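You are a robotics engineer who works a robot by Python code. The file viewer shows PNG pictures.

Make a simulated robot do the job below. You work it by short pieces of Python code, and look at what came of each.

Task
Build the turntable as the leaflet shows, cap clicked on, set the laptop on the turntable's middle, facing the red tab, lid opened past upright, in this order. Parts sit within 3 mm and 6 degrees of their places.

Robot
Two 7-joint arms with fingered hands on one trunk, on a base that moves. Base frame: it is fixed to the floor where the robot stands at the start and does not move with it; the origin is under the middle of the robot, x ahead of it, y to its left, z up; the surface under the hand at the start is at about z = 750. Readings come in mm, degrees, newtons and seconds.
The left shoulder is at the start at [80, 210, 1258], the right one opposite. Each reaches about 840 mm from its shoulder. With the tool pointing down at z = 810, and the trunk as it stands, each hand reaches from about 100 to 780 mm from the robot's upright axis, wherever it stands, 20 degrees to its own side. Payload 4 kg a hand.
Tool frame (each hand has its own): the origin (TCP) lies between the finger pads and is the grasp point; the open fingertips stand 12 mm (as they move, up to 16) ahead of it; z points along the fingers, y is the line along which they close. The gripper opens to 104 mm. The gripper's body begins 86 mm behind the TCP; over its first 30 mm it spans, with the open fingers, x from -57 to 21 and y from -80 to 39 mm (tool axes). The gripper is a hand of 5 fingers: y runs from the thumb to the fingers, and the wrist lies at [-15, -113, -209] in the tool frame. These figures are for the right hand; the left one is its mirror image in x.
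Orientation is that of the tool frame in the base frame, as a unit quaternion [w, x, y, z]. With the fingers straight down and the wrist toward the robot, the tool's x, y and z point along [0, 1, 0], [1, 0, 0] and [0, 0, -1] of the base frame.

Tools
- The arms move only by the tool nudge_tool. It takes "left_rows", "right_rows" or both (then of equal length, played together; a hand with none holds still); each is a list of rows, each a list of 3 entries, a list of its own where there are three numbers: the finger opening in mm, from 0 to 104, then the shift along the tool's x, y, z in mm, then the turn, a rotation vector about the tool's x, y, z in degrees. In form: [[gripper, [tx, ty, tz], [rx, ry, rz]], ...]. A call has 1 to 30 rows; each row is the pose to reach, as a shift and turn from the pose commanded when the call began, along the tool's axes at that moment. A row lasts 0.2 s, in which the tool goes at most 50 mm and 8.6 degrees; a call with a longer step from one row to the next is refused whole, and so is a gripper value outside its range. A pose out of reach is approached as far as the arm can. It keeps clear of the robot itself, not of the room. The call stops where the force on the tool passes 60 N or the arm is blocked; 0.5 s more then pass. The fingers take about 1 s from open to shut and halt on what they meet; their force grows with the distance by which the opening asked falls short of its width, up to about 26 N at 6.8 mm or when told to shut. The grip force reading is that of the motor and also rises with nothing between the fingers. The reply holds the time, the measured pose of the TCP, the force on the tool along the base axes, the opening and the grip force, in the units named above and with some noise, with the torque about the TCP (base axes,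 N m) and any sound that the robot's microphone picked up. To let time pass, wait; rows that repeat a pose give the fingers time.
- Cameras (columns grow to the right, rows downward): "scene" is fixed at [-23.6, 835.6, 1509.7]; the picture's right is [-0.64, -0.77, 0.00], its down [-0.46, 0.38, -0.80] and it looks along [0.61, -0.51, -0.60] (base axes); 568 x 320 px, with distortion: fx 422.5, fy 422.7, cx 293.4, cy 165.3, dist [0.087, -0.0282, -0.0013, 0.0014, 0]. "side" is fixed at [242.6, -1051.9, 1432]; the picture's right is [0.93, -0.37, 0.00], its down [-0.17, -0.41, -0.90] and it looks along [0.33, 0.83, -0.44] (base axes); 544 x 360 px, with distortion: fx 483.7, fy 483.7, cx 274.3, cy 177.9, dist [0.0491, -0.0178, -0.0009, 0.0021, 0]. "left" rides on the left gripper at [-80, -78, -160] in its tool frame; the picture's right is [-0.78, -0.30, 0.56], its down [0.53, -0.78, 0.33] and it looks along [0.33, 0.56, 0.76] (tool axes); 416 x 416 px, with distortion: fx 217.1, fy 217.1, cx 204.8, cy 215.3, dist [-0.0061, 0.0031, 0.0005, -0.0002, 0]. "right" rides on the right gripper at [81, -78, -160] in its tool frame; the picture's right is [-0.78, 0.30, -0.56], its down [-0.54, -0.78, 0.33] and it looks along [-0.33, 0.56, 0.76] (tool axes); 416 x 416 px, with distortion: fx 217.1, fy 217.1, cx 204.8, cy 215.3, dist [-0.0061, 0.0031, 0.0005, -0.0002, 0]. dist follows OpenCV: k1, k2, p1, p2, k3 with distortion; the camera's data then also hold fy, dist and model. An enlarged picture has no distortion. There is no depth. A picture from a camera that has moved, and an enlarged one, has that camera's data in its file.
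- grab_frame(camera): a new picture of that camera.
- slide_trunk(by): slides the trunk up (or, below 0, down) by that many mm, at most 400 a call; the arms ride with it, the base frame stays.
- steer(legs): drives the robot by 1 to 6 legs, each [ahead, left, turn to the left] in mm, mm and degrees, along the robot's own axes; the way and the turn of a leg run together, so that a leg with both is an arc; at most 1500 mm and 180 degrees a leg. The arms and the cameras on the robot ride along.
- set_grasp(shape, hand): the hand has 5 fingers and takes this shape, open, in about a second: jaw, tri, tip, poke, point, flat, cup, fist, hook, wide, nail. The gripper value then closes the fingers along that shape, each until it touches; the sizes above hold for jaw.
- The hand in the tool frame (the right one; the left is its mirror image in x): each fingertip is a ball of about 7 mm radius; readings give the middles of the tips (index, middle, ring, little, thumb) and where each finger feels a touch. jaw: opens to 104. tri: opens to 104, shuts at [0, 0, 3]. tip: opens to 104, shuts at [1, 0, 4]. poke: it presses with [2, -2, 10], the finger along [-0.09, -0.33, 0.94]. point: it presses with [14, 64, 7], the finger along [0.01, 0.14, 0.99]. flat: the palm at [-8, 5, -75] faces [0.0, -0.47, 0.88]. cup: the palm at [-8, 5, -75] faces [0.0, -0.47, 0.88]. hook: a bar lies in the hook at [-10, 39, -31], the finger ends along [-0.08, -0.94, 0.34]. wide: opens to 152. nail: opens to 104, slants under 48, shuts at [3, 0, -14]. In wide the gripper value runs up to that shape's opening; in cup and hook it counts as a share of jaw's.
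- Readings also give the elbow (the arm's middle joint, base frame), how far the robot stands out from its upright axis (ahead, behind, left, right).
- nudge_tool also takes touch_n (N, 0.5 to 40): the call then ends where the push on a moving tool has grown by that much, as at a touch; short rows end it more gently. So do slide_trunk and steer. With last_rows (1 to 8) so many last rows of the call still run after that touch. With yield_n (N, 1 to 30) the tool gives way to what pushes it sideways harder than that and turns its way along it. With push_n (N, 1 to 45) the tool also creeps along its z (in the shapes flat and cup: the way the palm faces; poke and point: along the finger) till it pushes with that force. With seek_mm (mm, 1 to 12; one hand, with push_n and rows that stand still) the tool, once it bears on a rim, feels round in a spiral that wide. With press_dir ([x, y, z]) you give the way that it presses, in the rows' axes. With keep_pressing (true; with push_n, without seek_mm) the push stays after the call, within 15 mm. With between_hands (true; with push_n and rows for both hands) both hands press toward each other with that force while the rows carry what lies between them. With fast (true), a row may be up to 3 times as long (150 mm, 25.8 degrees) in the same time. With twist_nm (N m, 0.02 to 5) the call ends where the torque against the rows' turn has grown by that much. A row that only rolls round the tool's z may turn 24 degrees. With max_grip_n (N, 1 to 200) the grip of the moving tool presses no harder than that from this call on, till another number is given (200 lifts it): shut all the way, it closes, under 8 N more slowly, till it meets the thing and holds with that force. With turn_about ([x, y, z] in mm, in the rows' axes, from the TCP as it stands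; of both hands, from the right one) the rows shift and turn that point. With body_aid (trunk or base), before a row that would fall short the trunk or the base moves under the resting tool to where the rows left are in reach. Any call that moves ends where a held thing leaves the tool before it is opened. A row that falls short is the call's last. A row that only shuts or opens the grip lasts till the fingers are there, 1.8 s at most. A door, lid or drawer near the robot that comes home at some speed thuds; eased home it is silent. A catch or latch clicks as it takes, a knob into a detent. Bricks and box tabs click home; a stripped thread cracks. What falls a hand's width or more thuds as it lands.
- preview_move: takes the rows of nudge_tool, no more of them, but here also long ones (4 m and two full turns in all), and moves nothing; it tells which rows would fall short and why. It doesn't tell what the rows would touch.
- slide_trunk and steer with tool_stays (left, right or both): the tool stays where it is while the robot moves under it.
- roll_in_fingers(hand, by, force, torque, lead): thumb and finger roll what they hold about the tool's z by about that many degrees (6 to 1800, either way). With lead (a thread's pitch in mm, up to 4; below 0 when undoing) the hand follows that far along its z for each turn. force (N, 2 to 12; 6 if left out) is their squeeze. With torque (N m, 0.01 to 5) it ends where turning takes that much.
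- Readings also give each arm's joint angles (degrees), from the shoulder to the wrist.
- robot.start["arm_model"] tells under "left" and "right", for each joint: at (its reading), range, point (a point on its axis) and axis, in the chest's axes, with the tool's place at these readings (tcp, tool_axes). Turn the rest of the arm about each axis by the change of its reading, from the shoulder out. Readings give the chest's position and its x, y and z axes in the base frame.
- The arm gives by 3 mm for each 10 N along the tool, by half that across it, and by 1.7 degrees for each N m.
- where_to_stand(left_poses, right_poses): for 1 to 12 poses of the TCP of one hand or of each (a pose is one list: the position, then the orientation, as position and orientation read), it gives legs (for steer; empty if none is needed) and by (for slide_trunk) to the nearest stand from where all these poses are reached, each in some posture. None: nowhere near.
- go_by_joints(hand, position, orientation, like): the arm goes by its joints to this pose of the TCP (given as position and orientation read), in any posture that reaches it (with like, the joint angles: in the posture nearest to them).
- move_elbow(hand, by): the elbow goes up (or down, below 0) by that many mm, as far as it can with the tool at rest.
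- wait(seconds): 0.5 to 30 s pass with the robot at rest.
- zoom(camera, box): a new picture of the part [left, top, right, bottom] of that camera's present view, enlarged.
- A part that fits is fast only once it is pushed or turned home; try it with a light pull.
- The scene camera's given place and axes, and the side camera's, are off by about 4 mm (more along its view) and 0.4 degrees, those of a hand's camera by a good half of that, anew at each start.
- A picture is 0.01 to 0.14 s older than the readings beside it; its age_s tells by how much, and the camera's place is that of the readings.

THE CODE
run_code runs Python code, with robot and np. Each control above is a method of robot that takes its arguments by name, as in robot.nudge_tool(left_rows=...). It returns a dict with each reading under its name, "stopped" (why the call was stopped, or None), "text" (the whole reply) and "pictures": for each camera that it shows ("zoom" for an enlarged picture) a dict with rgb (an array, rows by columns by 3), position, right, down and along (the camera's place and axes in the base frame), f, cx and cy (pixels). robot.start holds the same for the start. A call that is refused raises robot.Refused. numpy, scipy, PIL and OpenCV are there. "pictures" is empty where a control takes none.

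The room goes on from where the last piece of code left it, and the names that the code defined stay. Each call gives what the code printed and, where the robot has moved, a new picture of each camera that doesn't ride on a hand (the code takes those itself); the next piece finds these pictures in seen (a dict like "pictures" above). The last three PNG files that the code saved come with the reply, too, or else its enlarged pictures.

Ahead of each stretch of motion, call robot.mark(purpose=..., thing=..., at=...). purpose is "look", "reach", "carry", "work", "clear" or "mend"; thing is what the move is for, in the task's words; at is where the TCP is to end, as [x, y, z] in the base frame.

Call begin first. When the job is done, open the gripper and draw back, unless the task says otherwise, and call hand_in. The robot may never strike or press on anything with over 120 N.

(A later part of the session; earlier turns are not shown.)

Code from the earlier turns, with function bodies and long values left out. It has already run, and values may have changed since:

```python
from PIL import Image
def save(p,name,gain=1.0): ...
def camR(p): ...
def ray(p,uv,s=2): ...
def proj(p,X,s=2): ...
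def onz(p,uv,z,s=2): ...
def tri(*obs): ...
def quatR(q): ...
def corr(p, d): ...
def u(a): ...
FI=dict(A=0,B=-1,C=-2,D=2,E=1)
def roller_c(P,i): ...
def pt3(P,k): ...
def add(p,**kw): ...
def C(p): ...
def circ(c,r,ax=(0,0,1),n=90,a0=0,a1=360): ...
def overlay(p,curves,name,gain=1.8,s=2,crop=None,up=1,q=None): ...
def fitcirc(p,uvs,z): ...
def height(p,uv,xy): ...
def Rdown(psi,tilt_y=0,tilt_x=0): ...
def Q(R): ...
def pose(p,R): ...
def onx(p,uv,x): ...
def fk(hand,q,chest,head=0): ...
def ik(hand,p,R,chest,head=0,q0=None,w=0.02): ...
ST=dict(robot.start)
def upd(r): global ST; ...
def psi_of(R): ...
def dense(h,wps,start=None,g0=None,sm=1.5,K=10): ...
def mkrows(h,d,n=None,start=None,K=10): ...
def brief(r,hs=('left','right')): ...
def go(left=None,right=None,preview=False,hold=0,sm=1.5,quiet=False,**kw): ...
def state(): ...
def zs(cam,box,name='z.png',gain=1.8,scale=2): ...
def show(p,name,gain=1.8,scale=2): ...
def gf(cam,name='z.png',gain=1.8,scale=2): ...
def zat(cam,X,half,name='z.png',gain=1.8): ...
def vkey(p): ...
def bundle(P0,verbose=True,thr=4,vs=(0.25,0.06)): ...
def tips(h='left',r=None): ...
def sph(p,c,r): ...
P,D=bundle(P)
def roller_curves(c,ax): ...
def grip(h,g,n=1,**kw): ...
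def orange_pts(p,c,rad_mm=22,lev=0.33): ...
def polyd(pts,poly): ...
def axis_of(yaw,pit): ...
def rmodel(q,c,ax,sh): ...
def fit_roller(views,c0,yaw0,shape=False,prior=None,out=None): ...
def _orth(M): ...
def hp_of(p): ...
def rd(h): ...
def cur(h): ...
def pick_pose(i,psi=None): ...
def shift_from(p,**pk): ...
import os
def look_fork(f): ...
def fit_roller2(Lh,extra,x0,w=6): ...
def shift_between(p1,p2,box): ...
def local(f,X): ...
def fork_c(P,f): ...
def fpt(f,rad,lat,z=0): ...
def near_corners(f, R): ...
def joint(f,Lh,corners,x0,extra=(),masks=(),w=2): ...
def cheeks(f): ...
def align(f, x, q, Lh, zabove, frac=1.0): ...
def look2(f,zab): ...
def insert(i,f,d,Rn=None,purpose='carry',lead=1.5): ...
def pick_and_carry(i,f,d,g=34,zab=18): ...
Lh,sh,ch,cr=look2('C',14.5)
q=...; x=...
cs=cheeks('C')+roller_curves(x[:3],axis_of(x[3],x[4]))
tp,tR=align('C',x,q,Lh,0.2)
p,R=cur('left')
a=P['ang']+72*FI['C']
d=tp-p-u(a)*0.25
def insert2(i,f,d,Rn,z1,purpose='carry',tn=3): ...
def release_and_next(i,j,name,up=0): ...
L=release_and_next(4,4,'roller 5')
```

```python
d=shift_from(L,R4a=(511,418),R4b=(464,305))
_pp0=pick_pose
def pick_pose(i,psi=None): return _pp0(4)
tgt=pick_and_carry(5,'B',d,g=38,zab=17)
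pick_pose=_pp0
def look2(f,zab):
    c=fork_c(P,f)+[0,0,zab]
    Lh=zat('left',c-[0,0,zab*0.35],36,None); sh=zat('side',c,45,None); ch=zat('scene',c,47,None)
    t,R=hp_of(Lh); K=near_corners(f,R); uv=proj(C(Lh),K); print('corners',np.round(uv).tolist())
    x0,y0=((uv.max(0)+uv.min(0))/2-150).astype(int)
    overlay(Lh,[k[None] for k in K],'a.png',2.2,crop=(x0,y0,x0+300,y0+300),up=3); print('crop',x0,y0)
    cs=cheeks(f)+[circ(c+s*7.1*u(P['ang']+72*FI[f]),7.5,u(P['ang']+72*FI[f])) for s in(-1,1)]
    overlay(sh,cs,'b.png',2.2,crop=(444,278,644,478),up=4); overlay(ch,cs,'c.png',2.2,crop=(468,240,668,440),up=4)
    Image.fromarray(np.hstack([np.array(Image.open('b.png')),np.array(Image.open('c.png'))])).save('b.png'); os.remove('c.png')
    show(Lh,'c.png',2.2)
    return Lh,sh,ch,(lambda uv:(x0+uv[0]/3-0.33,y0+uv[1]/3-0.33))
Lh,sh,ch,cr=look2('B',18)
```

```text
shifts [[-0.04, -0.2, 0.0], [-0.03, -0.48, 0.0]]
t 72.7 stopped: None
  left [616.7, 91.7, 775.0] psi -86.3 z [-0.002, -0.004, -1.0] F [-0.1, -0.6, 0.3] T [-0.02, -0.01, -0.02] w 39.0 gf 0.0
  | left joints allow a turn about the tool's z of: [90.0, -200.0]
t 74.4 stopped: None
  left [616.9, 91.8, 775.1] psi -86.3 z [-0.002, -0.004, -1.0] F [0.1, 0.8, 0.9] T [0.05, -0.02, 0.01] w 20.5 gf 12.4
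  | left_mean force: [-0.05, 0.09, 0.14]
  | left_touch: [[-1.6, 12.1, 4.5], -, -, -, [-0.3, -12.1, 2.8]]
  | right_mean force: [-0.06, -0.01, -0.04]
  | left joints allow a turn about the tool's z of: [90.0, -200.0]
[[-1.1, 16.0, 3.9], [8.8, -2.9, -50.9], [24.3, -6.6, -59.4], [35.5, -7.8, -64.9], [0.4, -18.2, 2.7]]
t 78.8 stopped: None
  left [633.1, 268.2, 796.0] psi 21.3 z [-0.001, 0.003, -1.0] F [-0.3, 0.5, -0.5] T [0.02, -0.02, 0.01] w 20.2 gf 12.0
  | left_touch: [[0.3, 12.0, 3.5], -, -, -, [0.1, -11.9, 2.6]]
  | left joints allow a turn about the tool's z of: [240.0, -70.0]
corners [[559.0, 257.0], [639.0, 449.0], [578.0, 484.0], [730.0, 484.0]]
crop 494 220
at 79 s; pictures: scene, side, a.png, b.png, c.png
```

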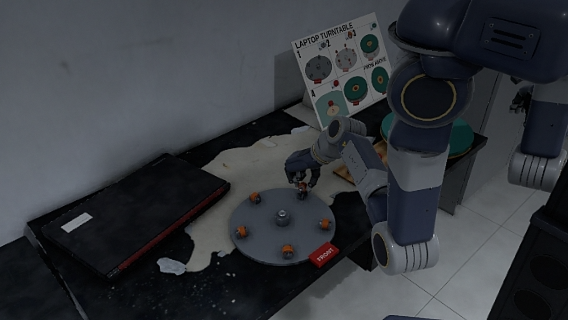

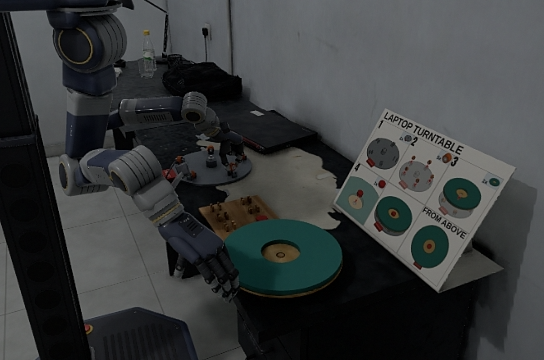

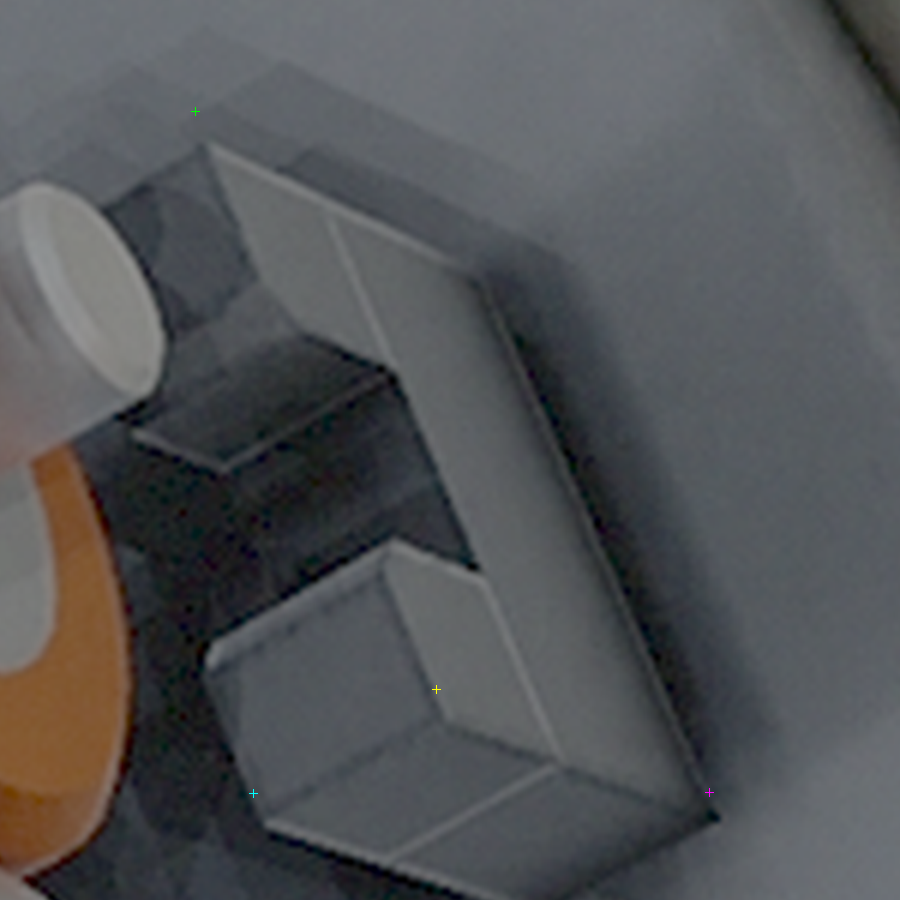

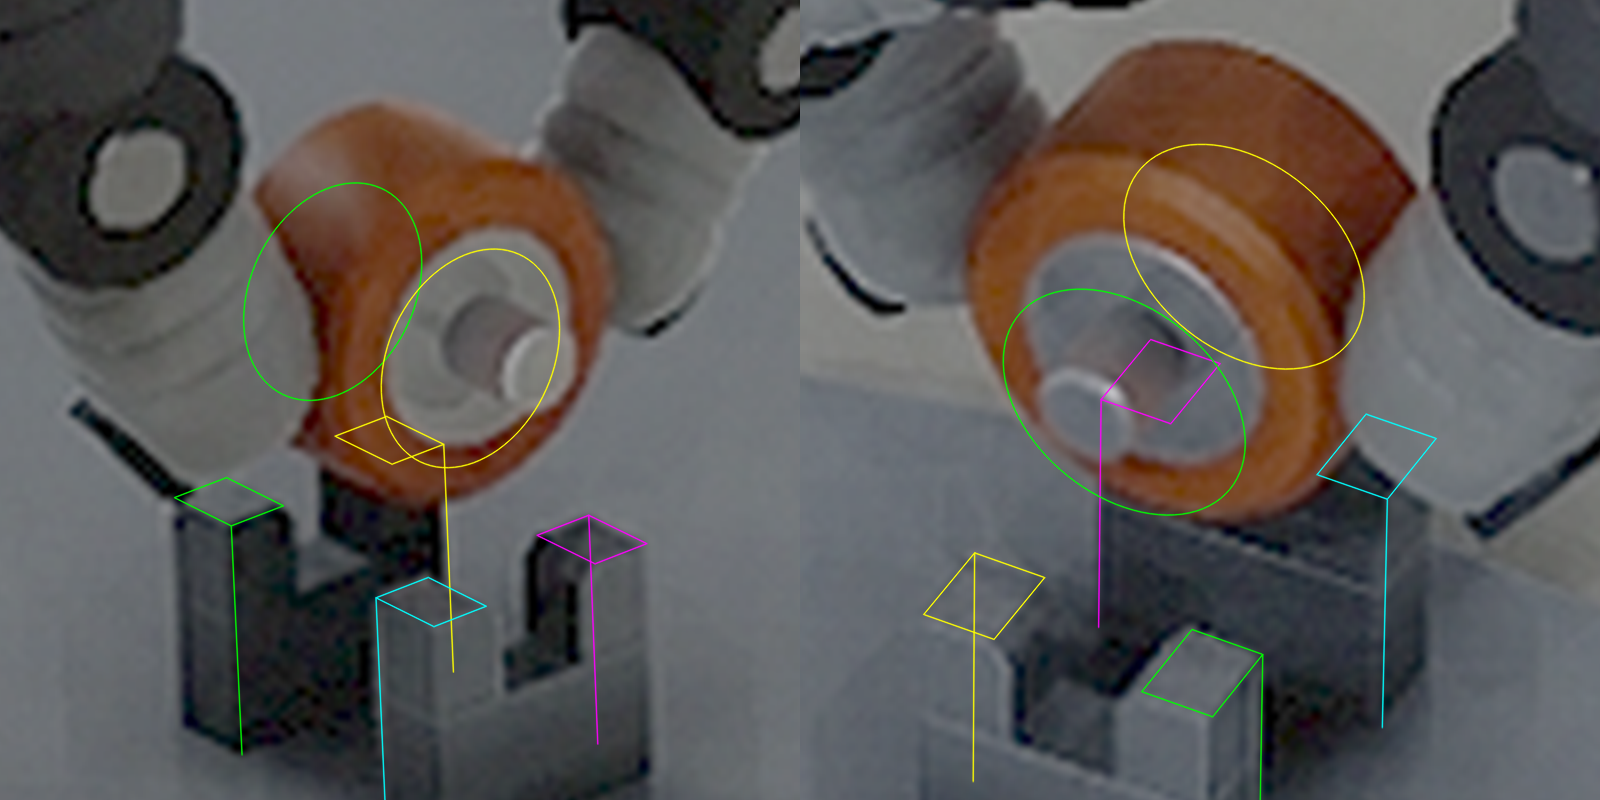

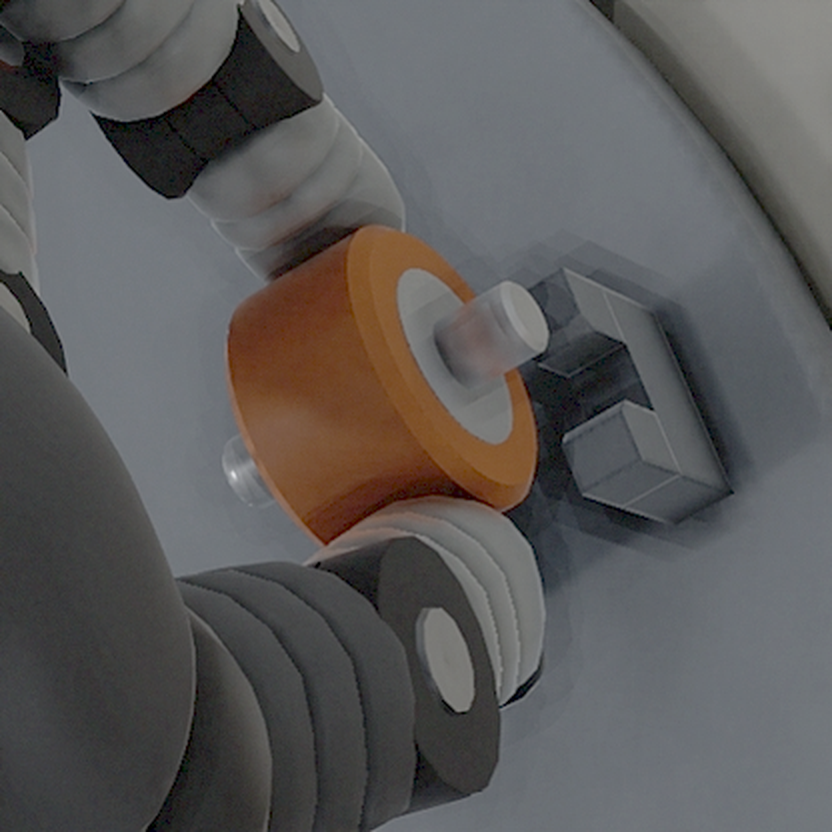

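```python
t,R=hp_of(Lh)
x,q=joint('B',Lh,[cr((208,143)),cr((445,722)),cr((266,826)),cr((720,818))],np.r_[fork_c(P,'B')+[0,0,20],psi_of(R)+90,0],masks=[sh,ch])
cs=cheeks('B')+roller_curves(x[:3],axis_of(x[3],x[4]))
overlay(sh,cs,'b.png',2.2,crop=(444,278,644,478),up=4); overlay(ch,cs,'c.png',2.2,crop=(468,240,668,440),up=4)
Image.fromarray(np.hstack([np.array(Image.open('b.png')),np.array(Image.open('c.png'))])).save('b.png'); os.remove('c.png')
overlay(Lh,cs,'a.png',2.2,q=q,crop=(200,200,750,560),up=2)
```

```text
fit [631.82, 268.28, 790.74, 109.94, 1.11, 0.71, 0.01, 0.6] diff [-0.2, 1.78, -20.33] rad,tan -1.73 0.47 yaw err -1.8 in tool [-0.4 -0.   3.9]
corner res [[-0.4, -0.8], [1.0, -0.9], [-0.2, -1.0], [0.1, 1.0]]
at 79 s; pictures: b.png, a.png
```

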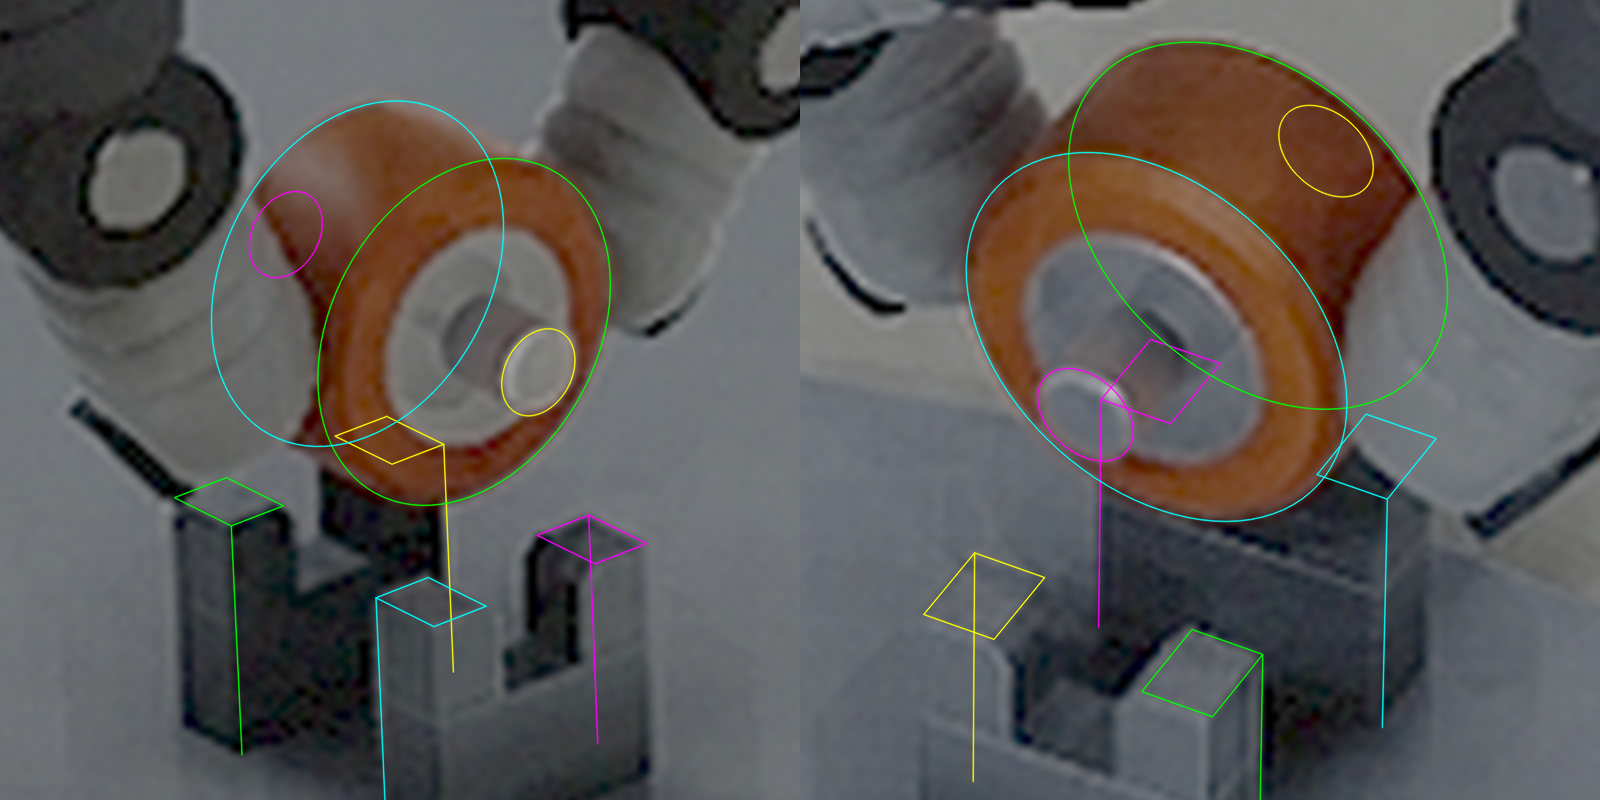

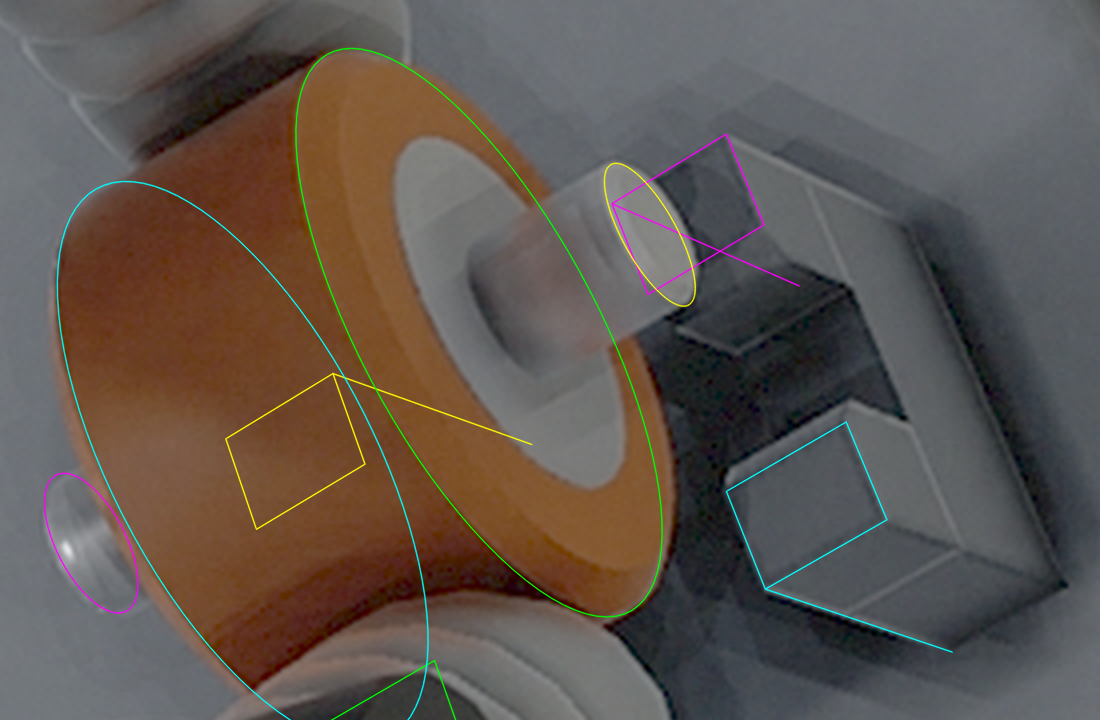

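```python
xx=x.copy(); xx[4]=0.5
tp,tR=align('B',xx,q,Lh,0.2); p,R=cur('left'); d=tp-p; print(d)
r=insert2(5,'B',d,tR,-3.0)
```

```text
[ -0.2   1.8 -20.1]
t 81.0 stopped: None
  left [632.6, 270.1, 776.4] psi 23.1 z [0.003, 0.001, -1.0] F [-0.7, -0.8, 1.9] T [-0.02, 0.0, 0.02] w 19.9 gf 12.0
  | left_touch: [[-1.2, 12.7, 4.3], -, -, -, [-0.5, -11.4, 2.9]]
  | left joints allow a turn about the tool's z of: [230.0, -110.0]
at 81 s; pictures: scene, side, a.png, b.png
```

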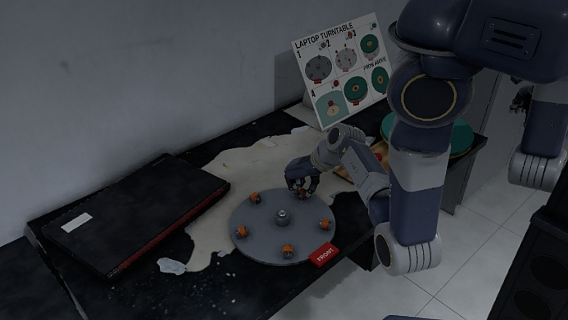

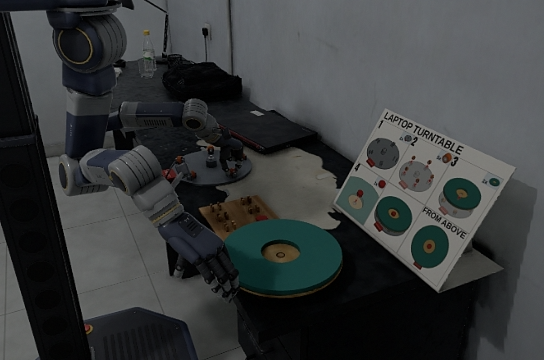

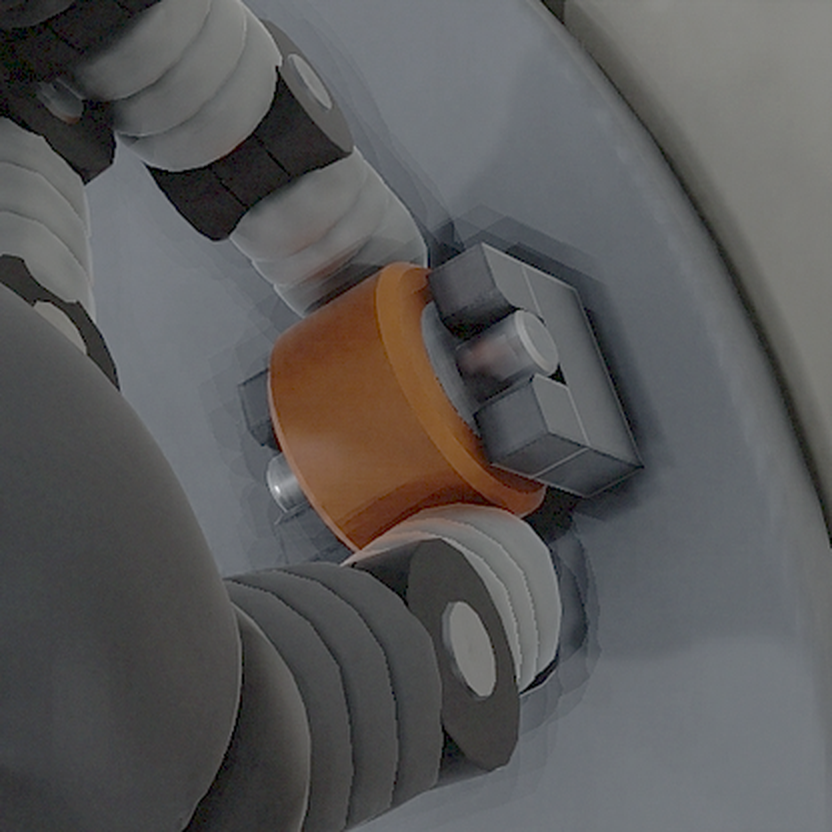

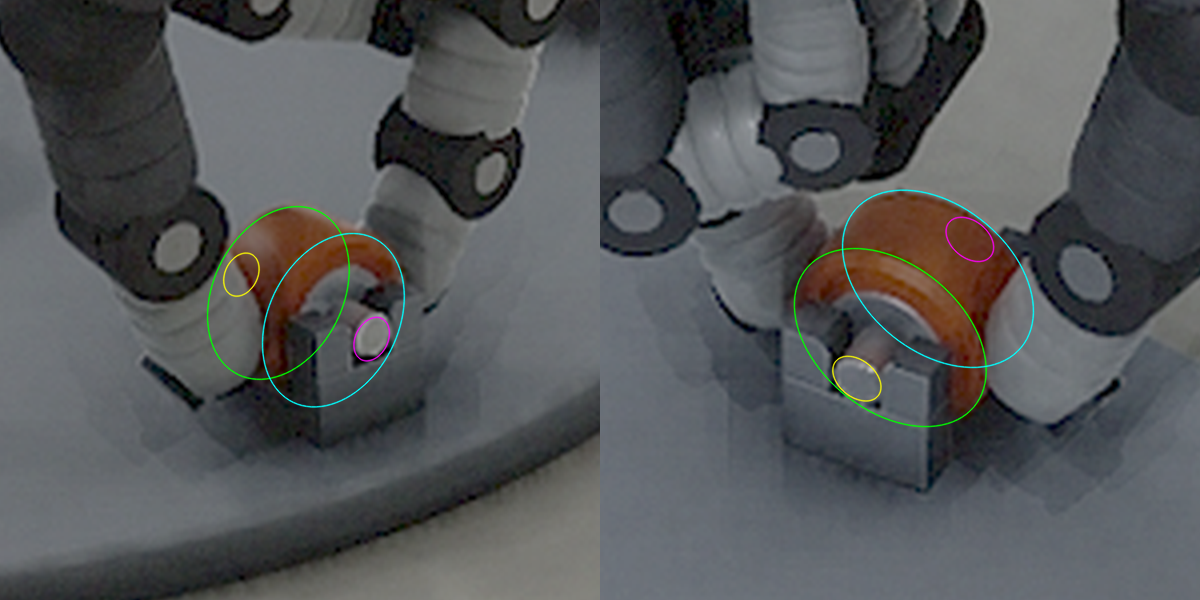

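```python
p,R=cur('left')
robot.mark(purpose='clear',thing='roller 5',at=[640,610,910])
go(left=[dict(g=30,n=1),dict(g=42,n=1),dict(n=1)],sm=0,quiet=True)
PC=np.array([P['pegx'],P['pegy'],P['pegz']])
Rg=Rdown(0,0,-2); print(Rg@[0,59,3],Rg@[0,-59,3])
```

```text
[59.1  0.  -0.9] [-58.9   0.   -5.1]
at 83 s; pictures: scene, side
```

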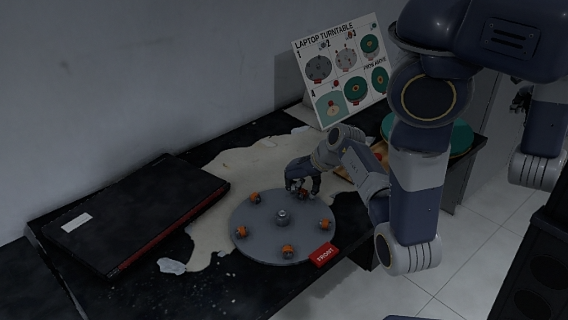

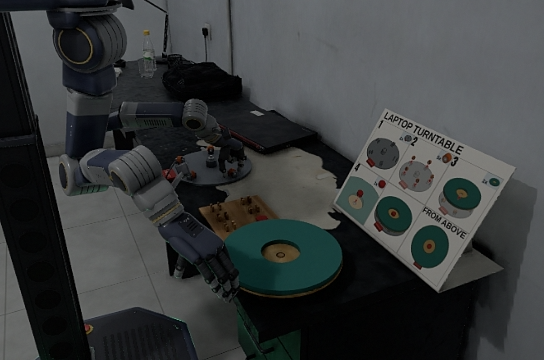

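```python
r=upd(robot.set_grasp(shape='tri',hand='right')); print(r['right_fingertips'],r['right_gripper_width'])
gp=PC-u(0)*91.5; gp[2]=793.5
robot.mark(purpose='reach',thing='platter',at=[float(t) for t in gp])
r=go(left=[dict(p=p+[0,0,50],v=25),dict(p=(640,620,920),R=Rdown(-60),g=60)],right=[dict(p=gp+[0,0,55],R=Rg),dict(p=gp+[0,0,32],v=12)])
print(r['right_fingertips'],r['left_elbow'],r['right_elbow'])
Rh=zat('right',PC,70,'a.png'); Lh=zat('left',[P['bx'],P['by'],775],75,'b.png',2.0); sh=zat('side',PC-[40,0,-10],60,'c.png',2.0)
```

```text
[[9.0, 57.6, 2.8], [-8.8, 59.1, 3.5], [-24.1, -7.2, -52.2], [-36.9, -8.2, -56.3], [-0.3, -59.2, 2.4]] 102.1
t 88.1 stopped: None
  left [640.4, 619.7, 917.4] psi -60.1 z [-0.002, -0.009, -1.0] F [0.3, 1.1, -0.1] T [0.01, 0.02, -0.01] w 59.8 gf 0.1
  right [501.2, -210.4, 825.0] psi 0.3 z [0.03, 0.001, -1.0] F [0.4, 0.1, -0.8] T [0.0, 0.0, -0.02] w 102.1 gf 0.0
  | left joints allow a turn about the tool's z of: [90.0, -280.0]
  | right joints allow a turn about the tool's z of: [30.0, -60.0]
[[9.0, 57.6, 2.8], [-8.8, 59.1, 3.5], [-25.3, -8.0, -55.7], [-35.8, -8.7, -62.1], [0.4, -60.9, 2.0]] [361.8, 553.7, 1047.8] [171.7, -15.1, 980.0]
at 88 s; pictures: scene, side, a.png, b.png, c.png
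```

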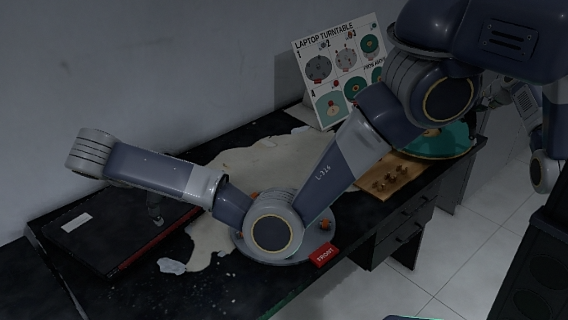

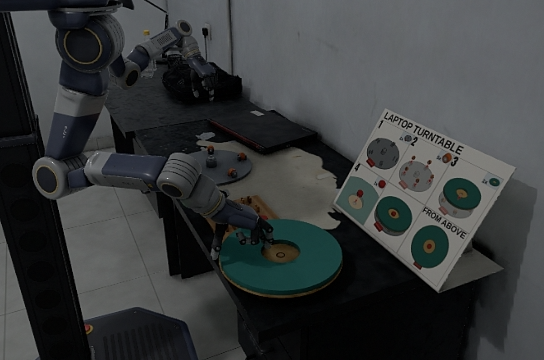

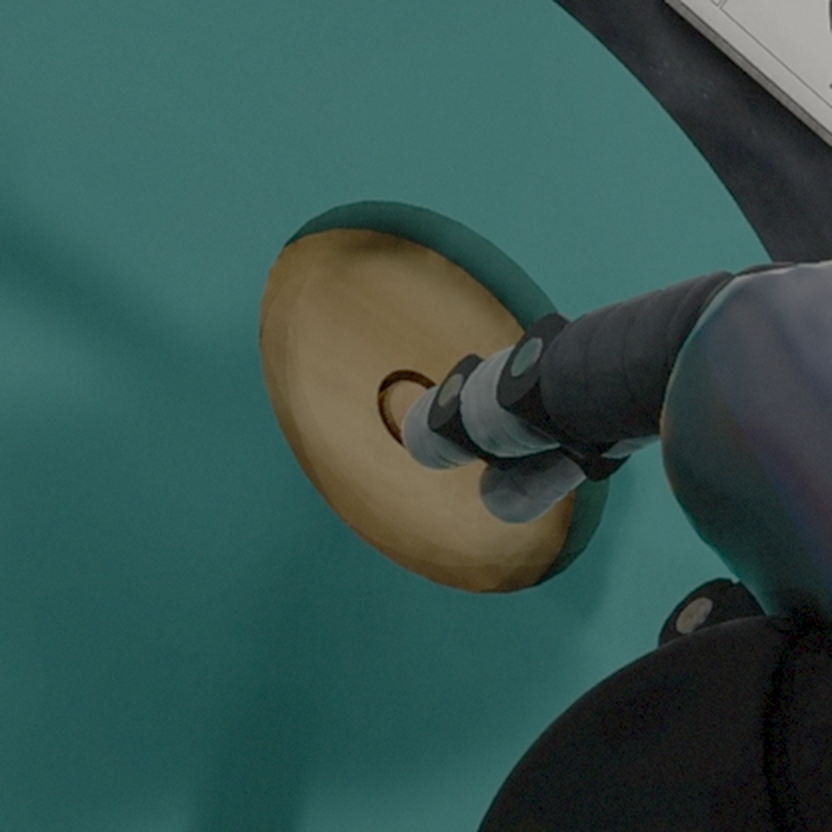

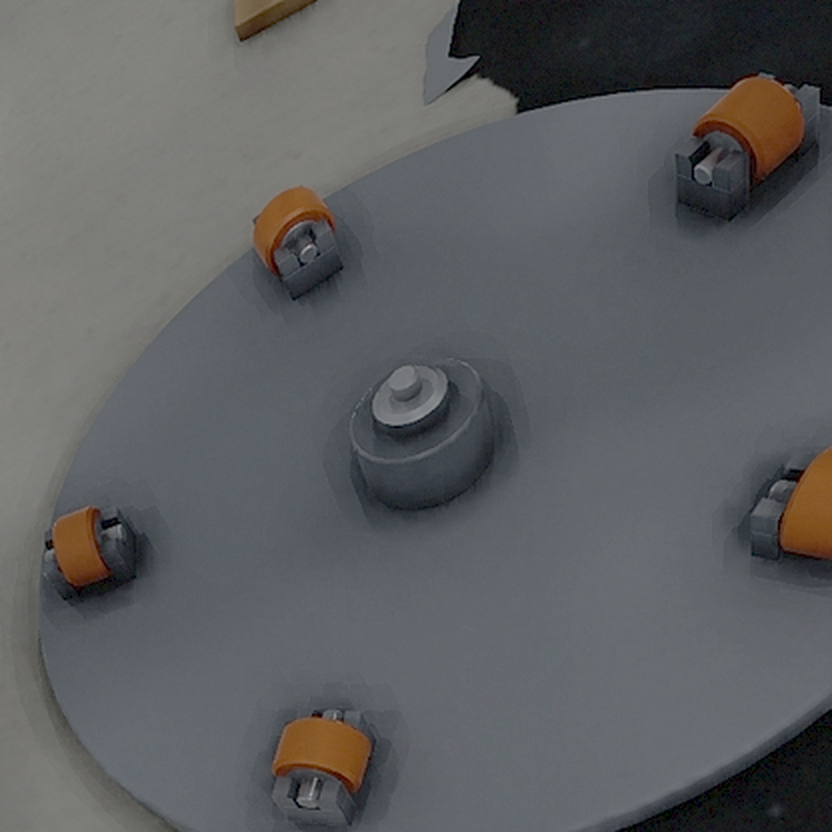

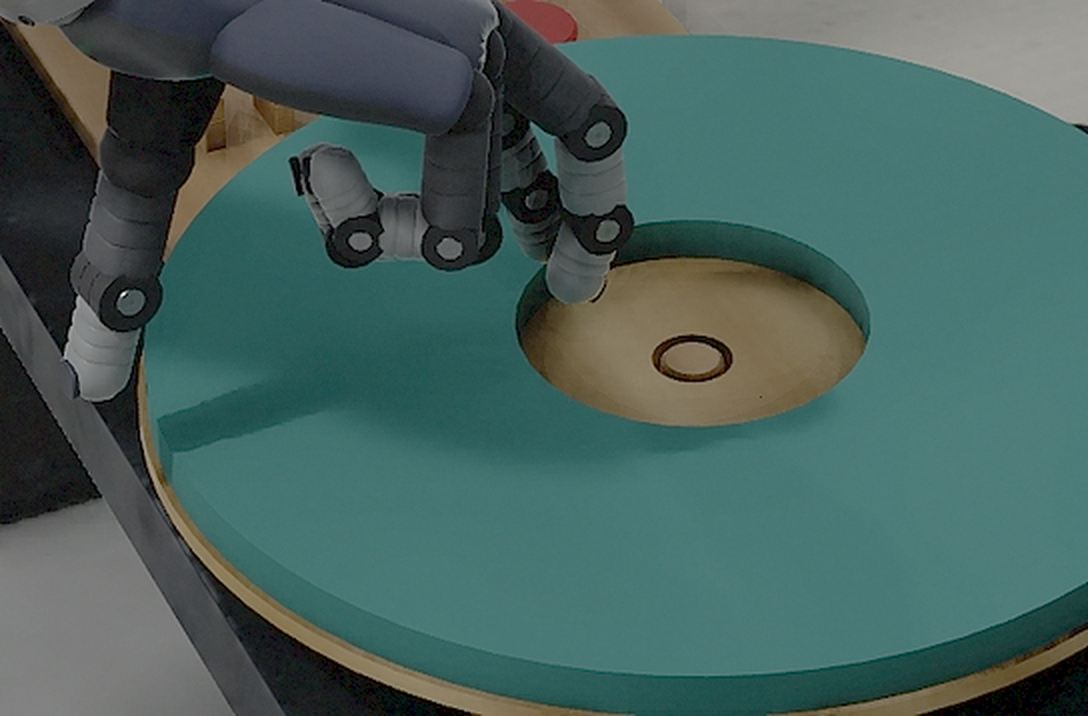

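```python
t,R=hp_of(Rh); print(t,rd('right')[0])
T=t+np.array(ST['right_fingertips'])@R.T
print('mid',tri((C(Rh),(512,490)),(C(sh),(576,275))),T[1])
print('well',fitcirc(Rh,[(260,345),(375,201),(480,593),(607,490),(290,240),(330,507)],795.5),fitcirc(sh,[(516,322),(871,322),(692,220),(692,427)],795.5),PC)
o,d=ray(C(sh),(100,372)); print('thumb',o+d*(T[4][1]-o[1])/d[1],T[4])
overlay(sh,[sph(sh,T[i],7) for i in(0,1,4)],'c.png')
overlay(Rh,[sph(Rh,T[i],7) for i in(0,1)]+[circ(PC+[0,0,12.2],45),circ(PC,45)],'a.png')
```

```text
[ 502.1 -209.9  826.4] [ 501.2 -210.4  825. ]
mid (array([ 561. , -217.4,  821.4]), array([0., 0.])) [ 561.3 -218.4  824.8]
well (array([ 596.3, -210.2]), np.float64(44.69587252535718), array([-0.1,  0.1,  0.2, -0.1, -0. , -0.1])) (array([ 594.9, -211.8]), np.float64(44.909879423529325), array([-0.1, -0.1,  0.1,  0.1])) [ 595.3 -211.   783.3]
thumb [ 442.1 -209.7  819.3] [ 441.2 -209.7  822.6]
at 88 s; pictures: c.png, a.png
```

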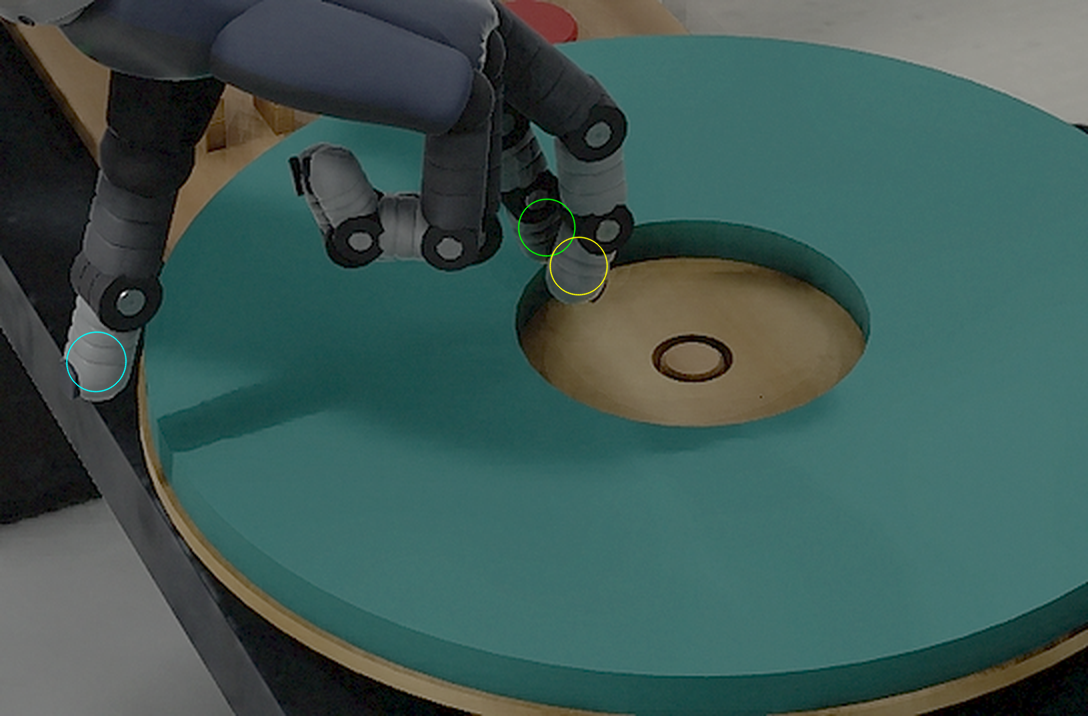

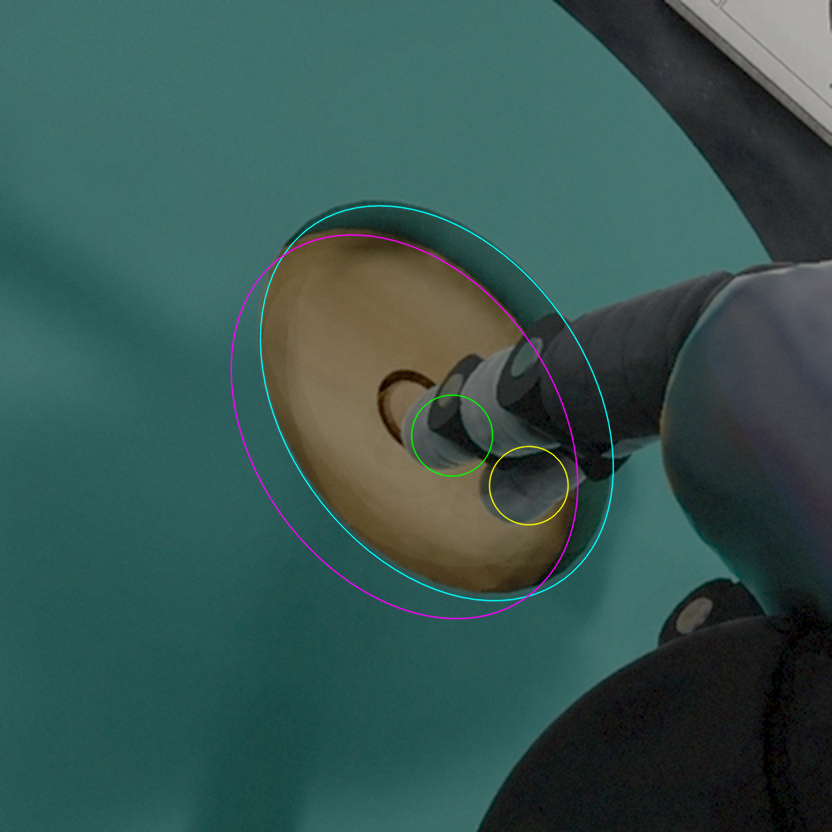

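```python
p,R=cur('right'); tp=p+[1.3,-1.8,-31]
robot.mark(purpose='reach',thing='platter',at=[float(t) for t in tp])
r=go(right=[dict(p=tp+[0,0,5],v=5),dict(p=tp,v=2.5)],touch_n=2.5,sm=1)
print(cur('right')[0]-p,r['right_fingertips'])
sh=zat('side',PC-[60,0,-10],55,'c.png',2.0); Rh=zat('right',PC,70,'a.png')
```

```text
t 90.1 stopped: None
  right [503.4, -212.3, 796.4] psi 0.3 z [0.03, 0.001, -1.0] F [0.7, -0.6, -0.4] T [-0.01, 0.0, -0.04] w 102.1 gf 0.0
  | right joints allow a turn about the tool's z of: [30.0, -70.0]
[  2.1  -2.4 -30.9] [[9.0, 57.6, 2.8], [-8.8, 59.1, 3.5], [-25.3, -8.0, -55.7], [-35.8, -8.7, -62.1], [0.4, -60.9, 2.0]]
at 90 s; pictures: scene, side, c.png, a.png
```

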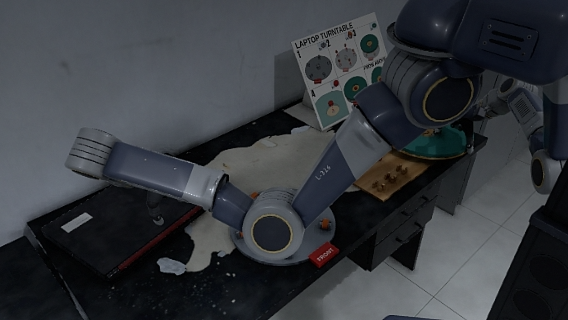

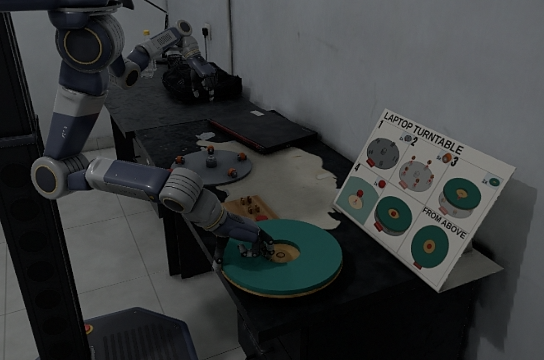

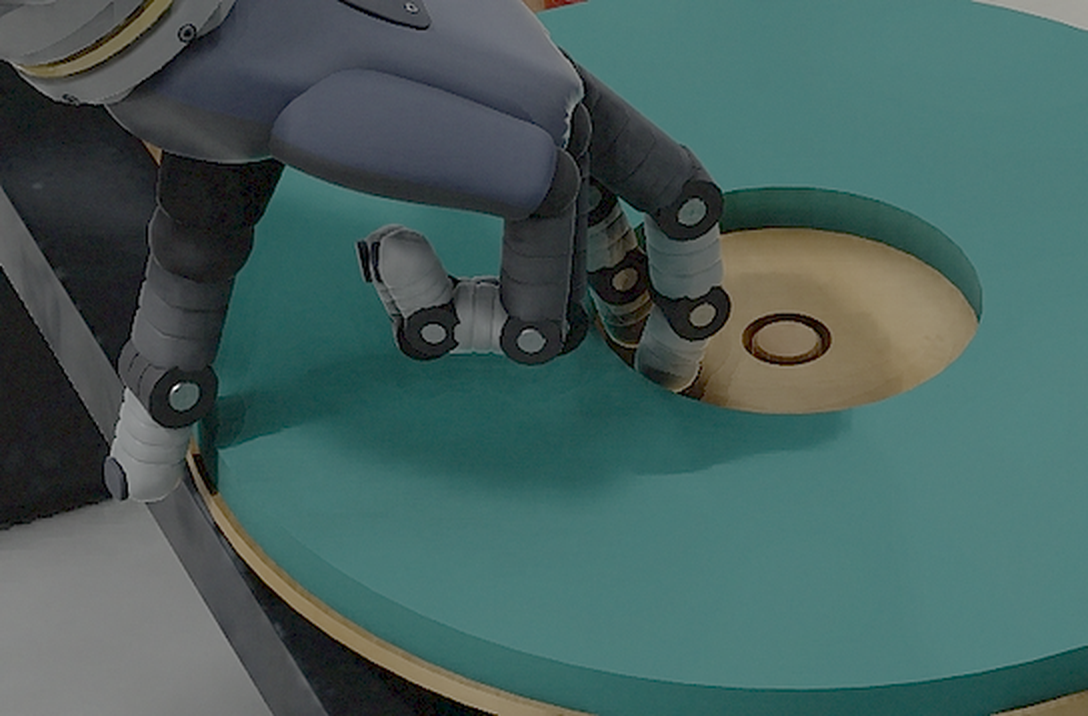

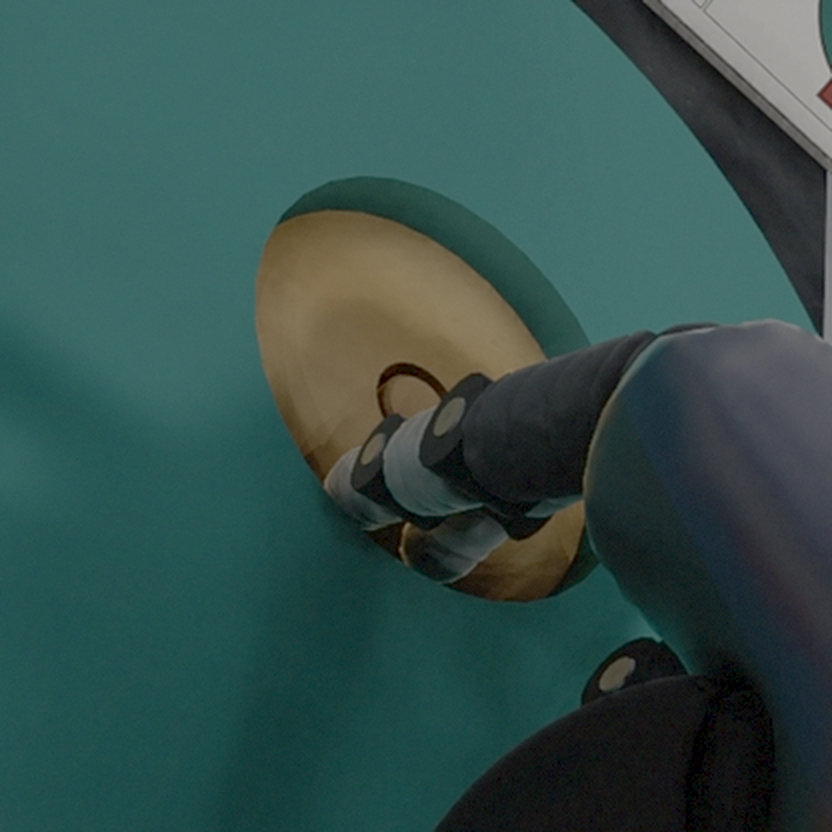

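```python
p,R=cur('right')
r=go(right=[dict(p=p+[0,0,-2.4],v=1.2)],touch_n=2,sm=0)
print(r['right_fingertips'])
r=grip('right',0,max_grip_n=200)
sh=zat('side',PC-[60,0,-10],55,'c.png',2.0); Rh=zat('right',PC,70,'a.png')
```

```text
t 91.2 stopped: stopped in row 2 (right hand): the force on the tool changed by as much as was asked; the commanded pose now lies on the row's line, as far along as the tool got
  right [503.5, -211.4, 794.0] psi 0.3 z [0.03, -0.001, -1.0] F [-0.2, -0.6, 0.2] T [-0.03, -0.03, -0.01] w 102.2 gf 0.0
  | right_touch: [-, [-13.2, 61.4, 11.9], -, -, -]
  | right joints allow a turn about the tool's z of: [30.0, -70.0]
  | stopped in row 2 (right hand): the force on the tool changed by as much as was asked; the commanded pose now lies on the row's line, as far along as the tool got
[[9.0, 57.6, 2.8], [-7.6, 59.2, 3.6], [-25.3, -8.0, -55.7], [-35.8, -8.7, -62.1], [0.4, -60.9, 2.0]]
t 92.3 stopped: None
  right [504.3, -211.6, 795.2] psi 0.3 z [0.03, -0.001, -1.0] F [0.2, 0.0, 1.5] T [-0.02, -0.01, -0.04] w 89.8 gf 25.3
  | left_mean force: [-0.08, -0.12, -0.11]
  | right_mean force: [0.41, 0.23, 0.78]
  | right_touch: [[10.2, 46.6, -0.4], [-10.5, 47.7, 5.1], -, -, [-0.5, -45.4, 1.0]]
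  | right joints allow a turn about the tool's z of: [30.0, -70.0]
[[8.3, 52.6, 4.9], [-7.5, 51.4, 4.7], [-25.6, -7.0, -57.0], [-36.2, -7.8, -63.4], [1.3, -49.7, 3.1]]
at 92 s; pictures: scene, side, c.png, a.png
```

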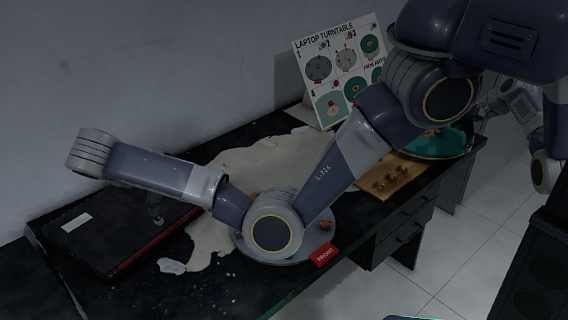

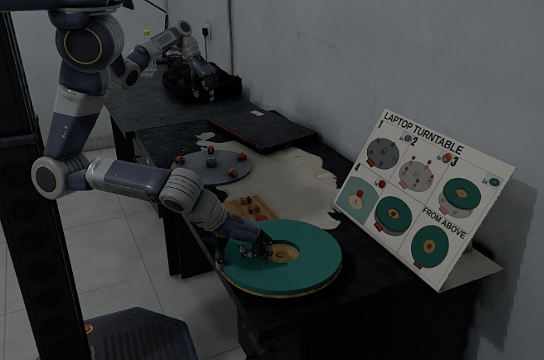

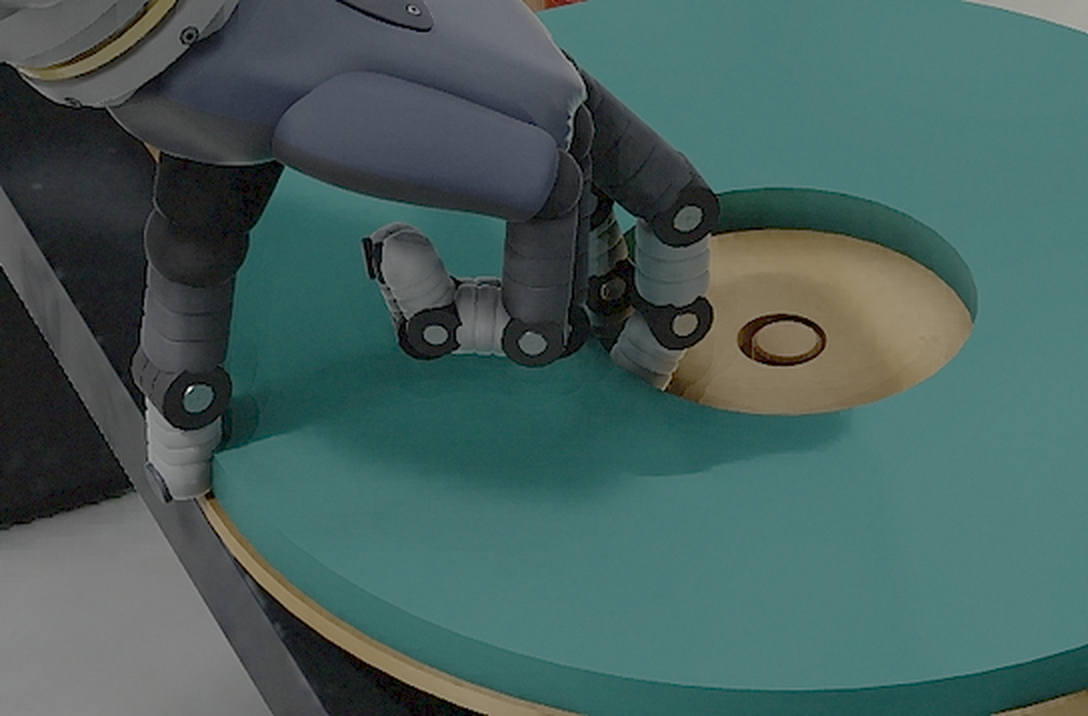

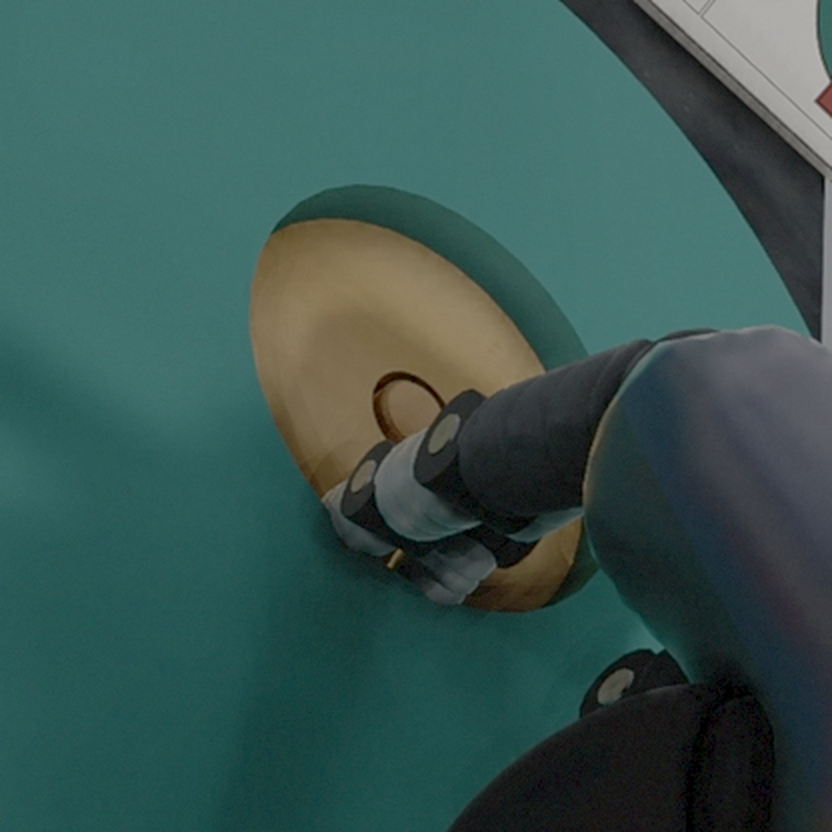

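```python
p,R=cur('right'); G0=(p,R); Rh0=Rh
robot.mark(purpose='carry',thing='platter',at=[527,306,802])
r=go(right=[dict(p=p+[0,0,12],v=3)],sm=1,hold=2); print(r['right_fingertips'])
sh=zat('side',PC+[0,0,10],75,'c.png',2.0); Rh=zat('right',PC+[0,0,12],70,'a.png')
```

```text
t 94.1 stopped: None
  right [502.1, -211.5, 806.3] psi 0.3 z [0.033, -0.004, -0.999] F [0.1, -0.8, -4.4] T [-0.02, 0.35, -0.04] w 88.6 gf 26.1
  | left_mean force: [0.32, -0.24, 0.17]
  | right_mean force: [0.02, -0.4, -3.08]
  | right_touch: [[8.9, 47.0, 0.5], [-10.8, 47.1, 4.0], -, -, [-0.9, -44.9, 1.0]]
  | right joints allow a turn about the tool's z of: [30.0, -60.0]
[[7.8, 51.9, 4.1], [-7.5, 51.4, 4.7], [-24.6, -4.4, -66.1], [-36.9, -6.8, -71.1], [0.3, -49.1, 2.3]]
at 94 s; pictures: scene, side, c.png, a.png
```

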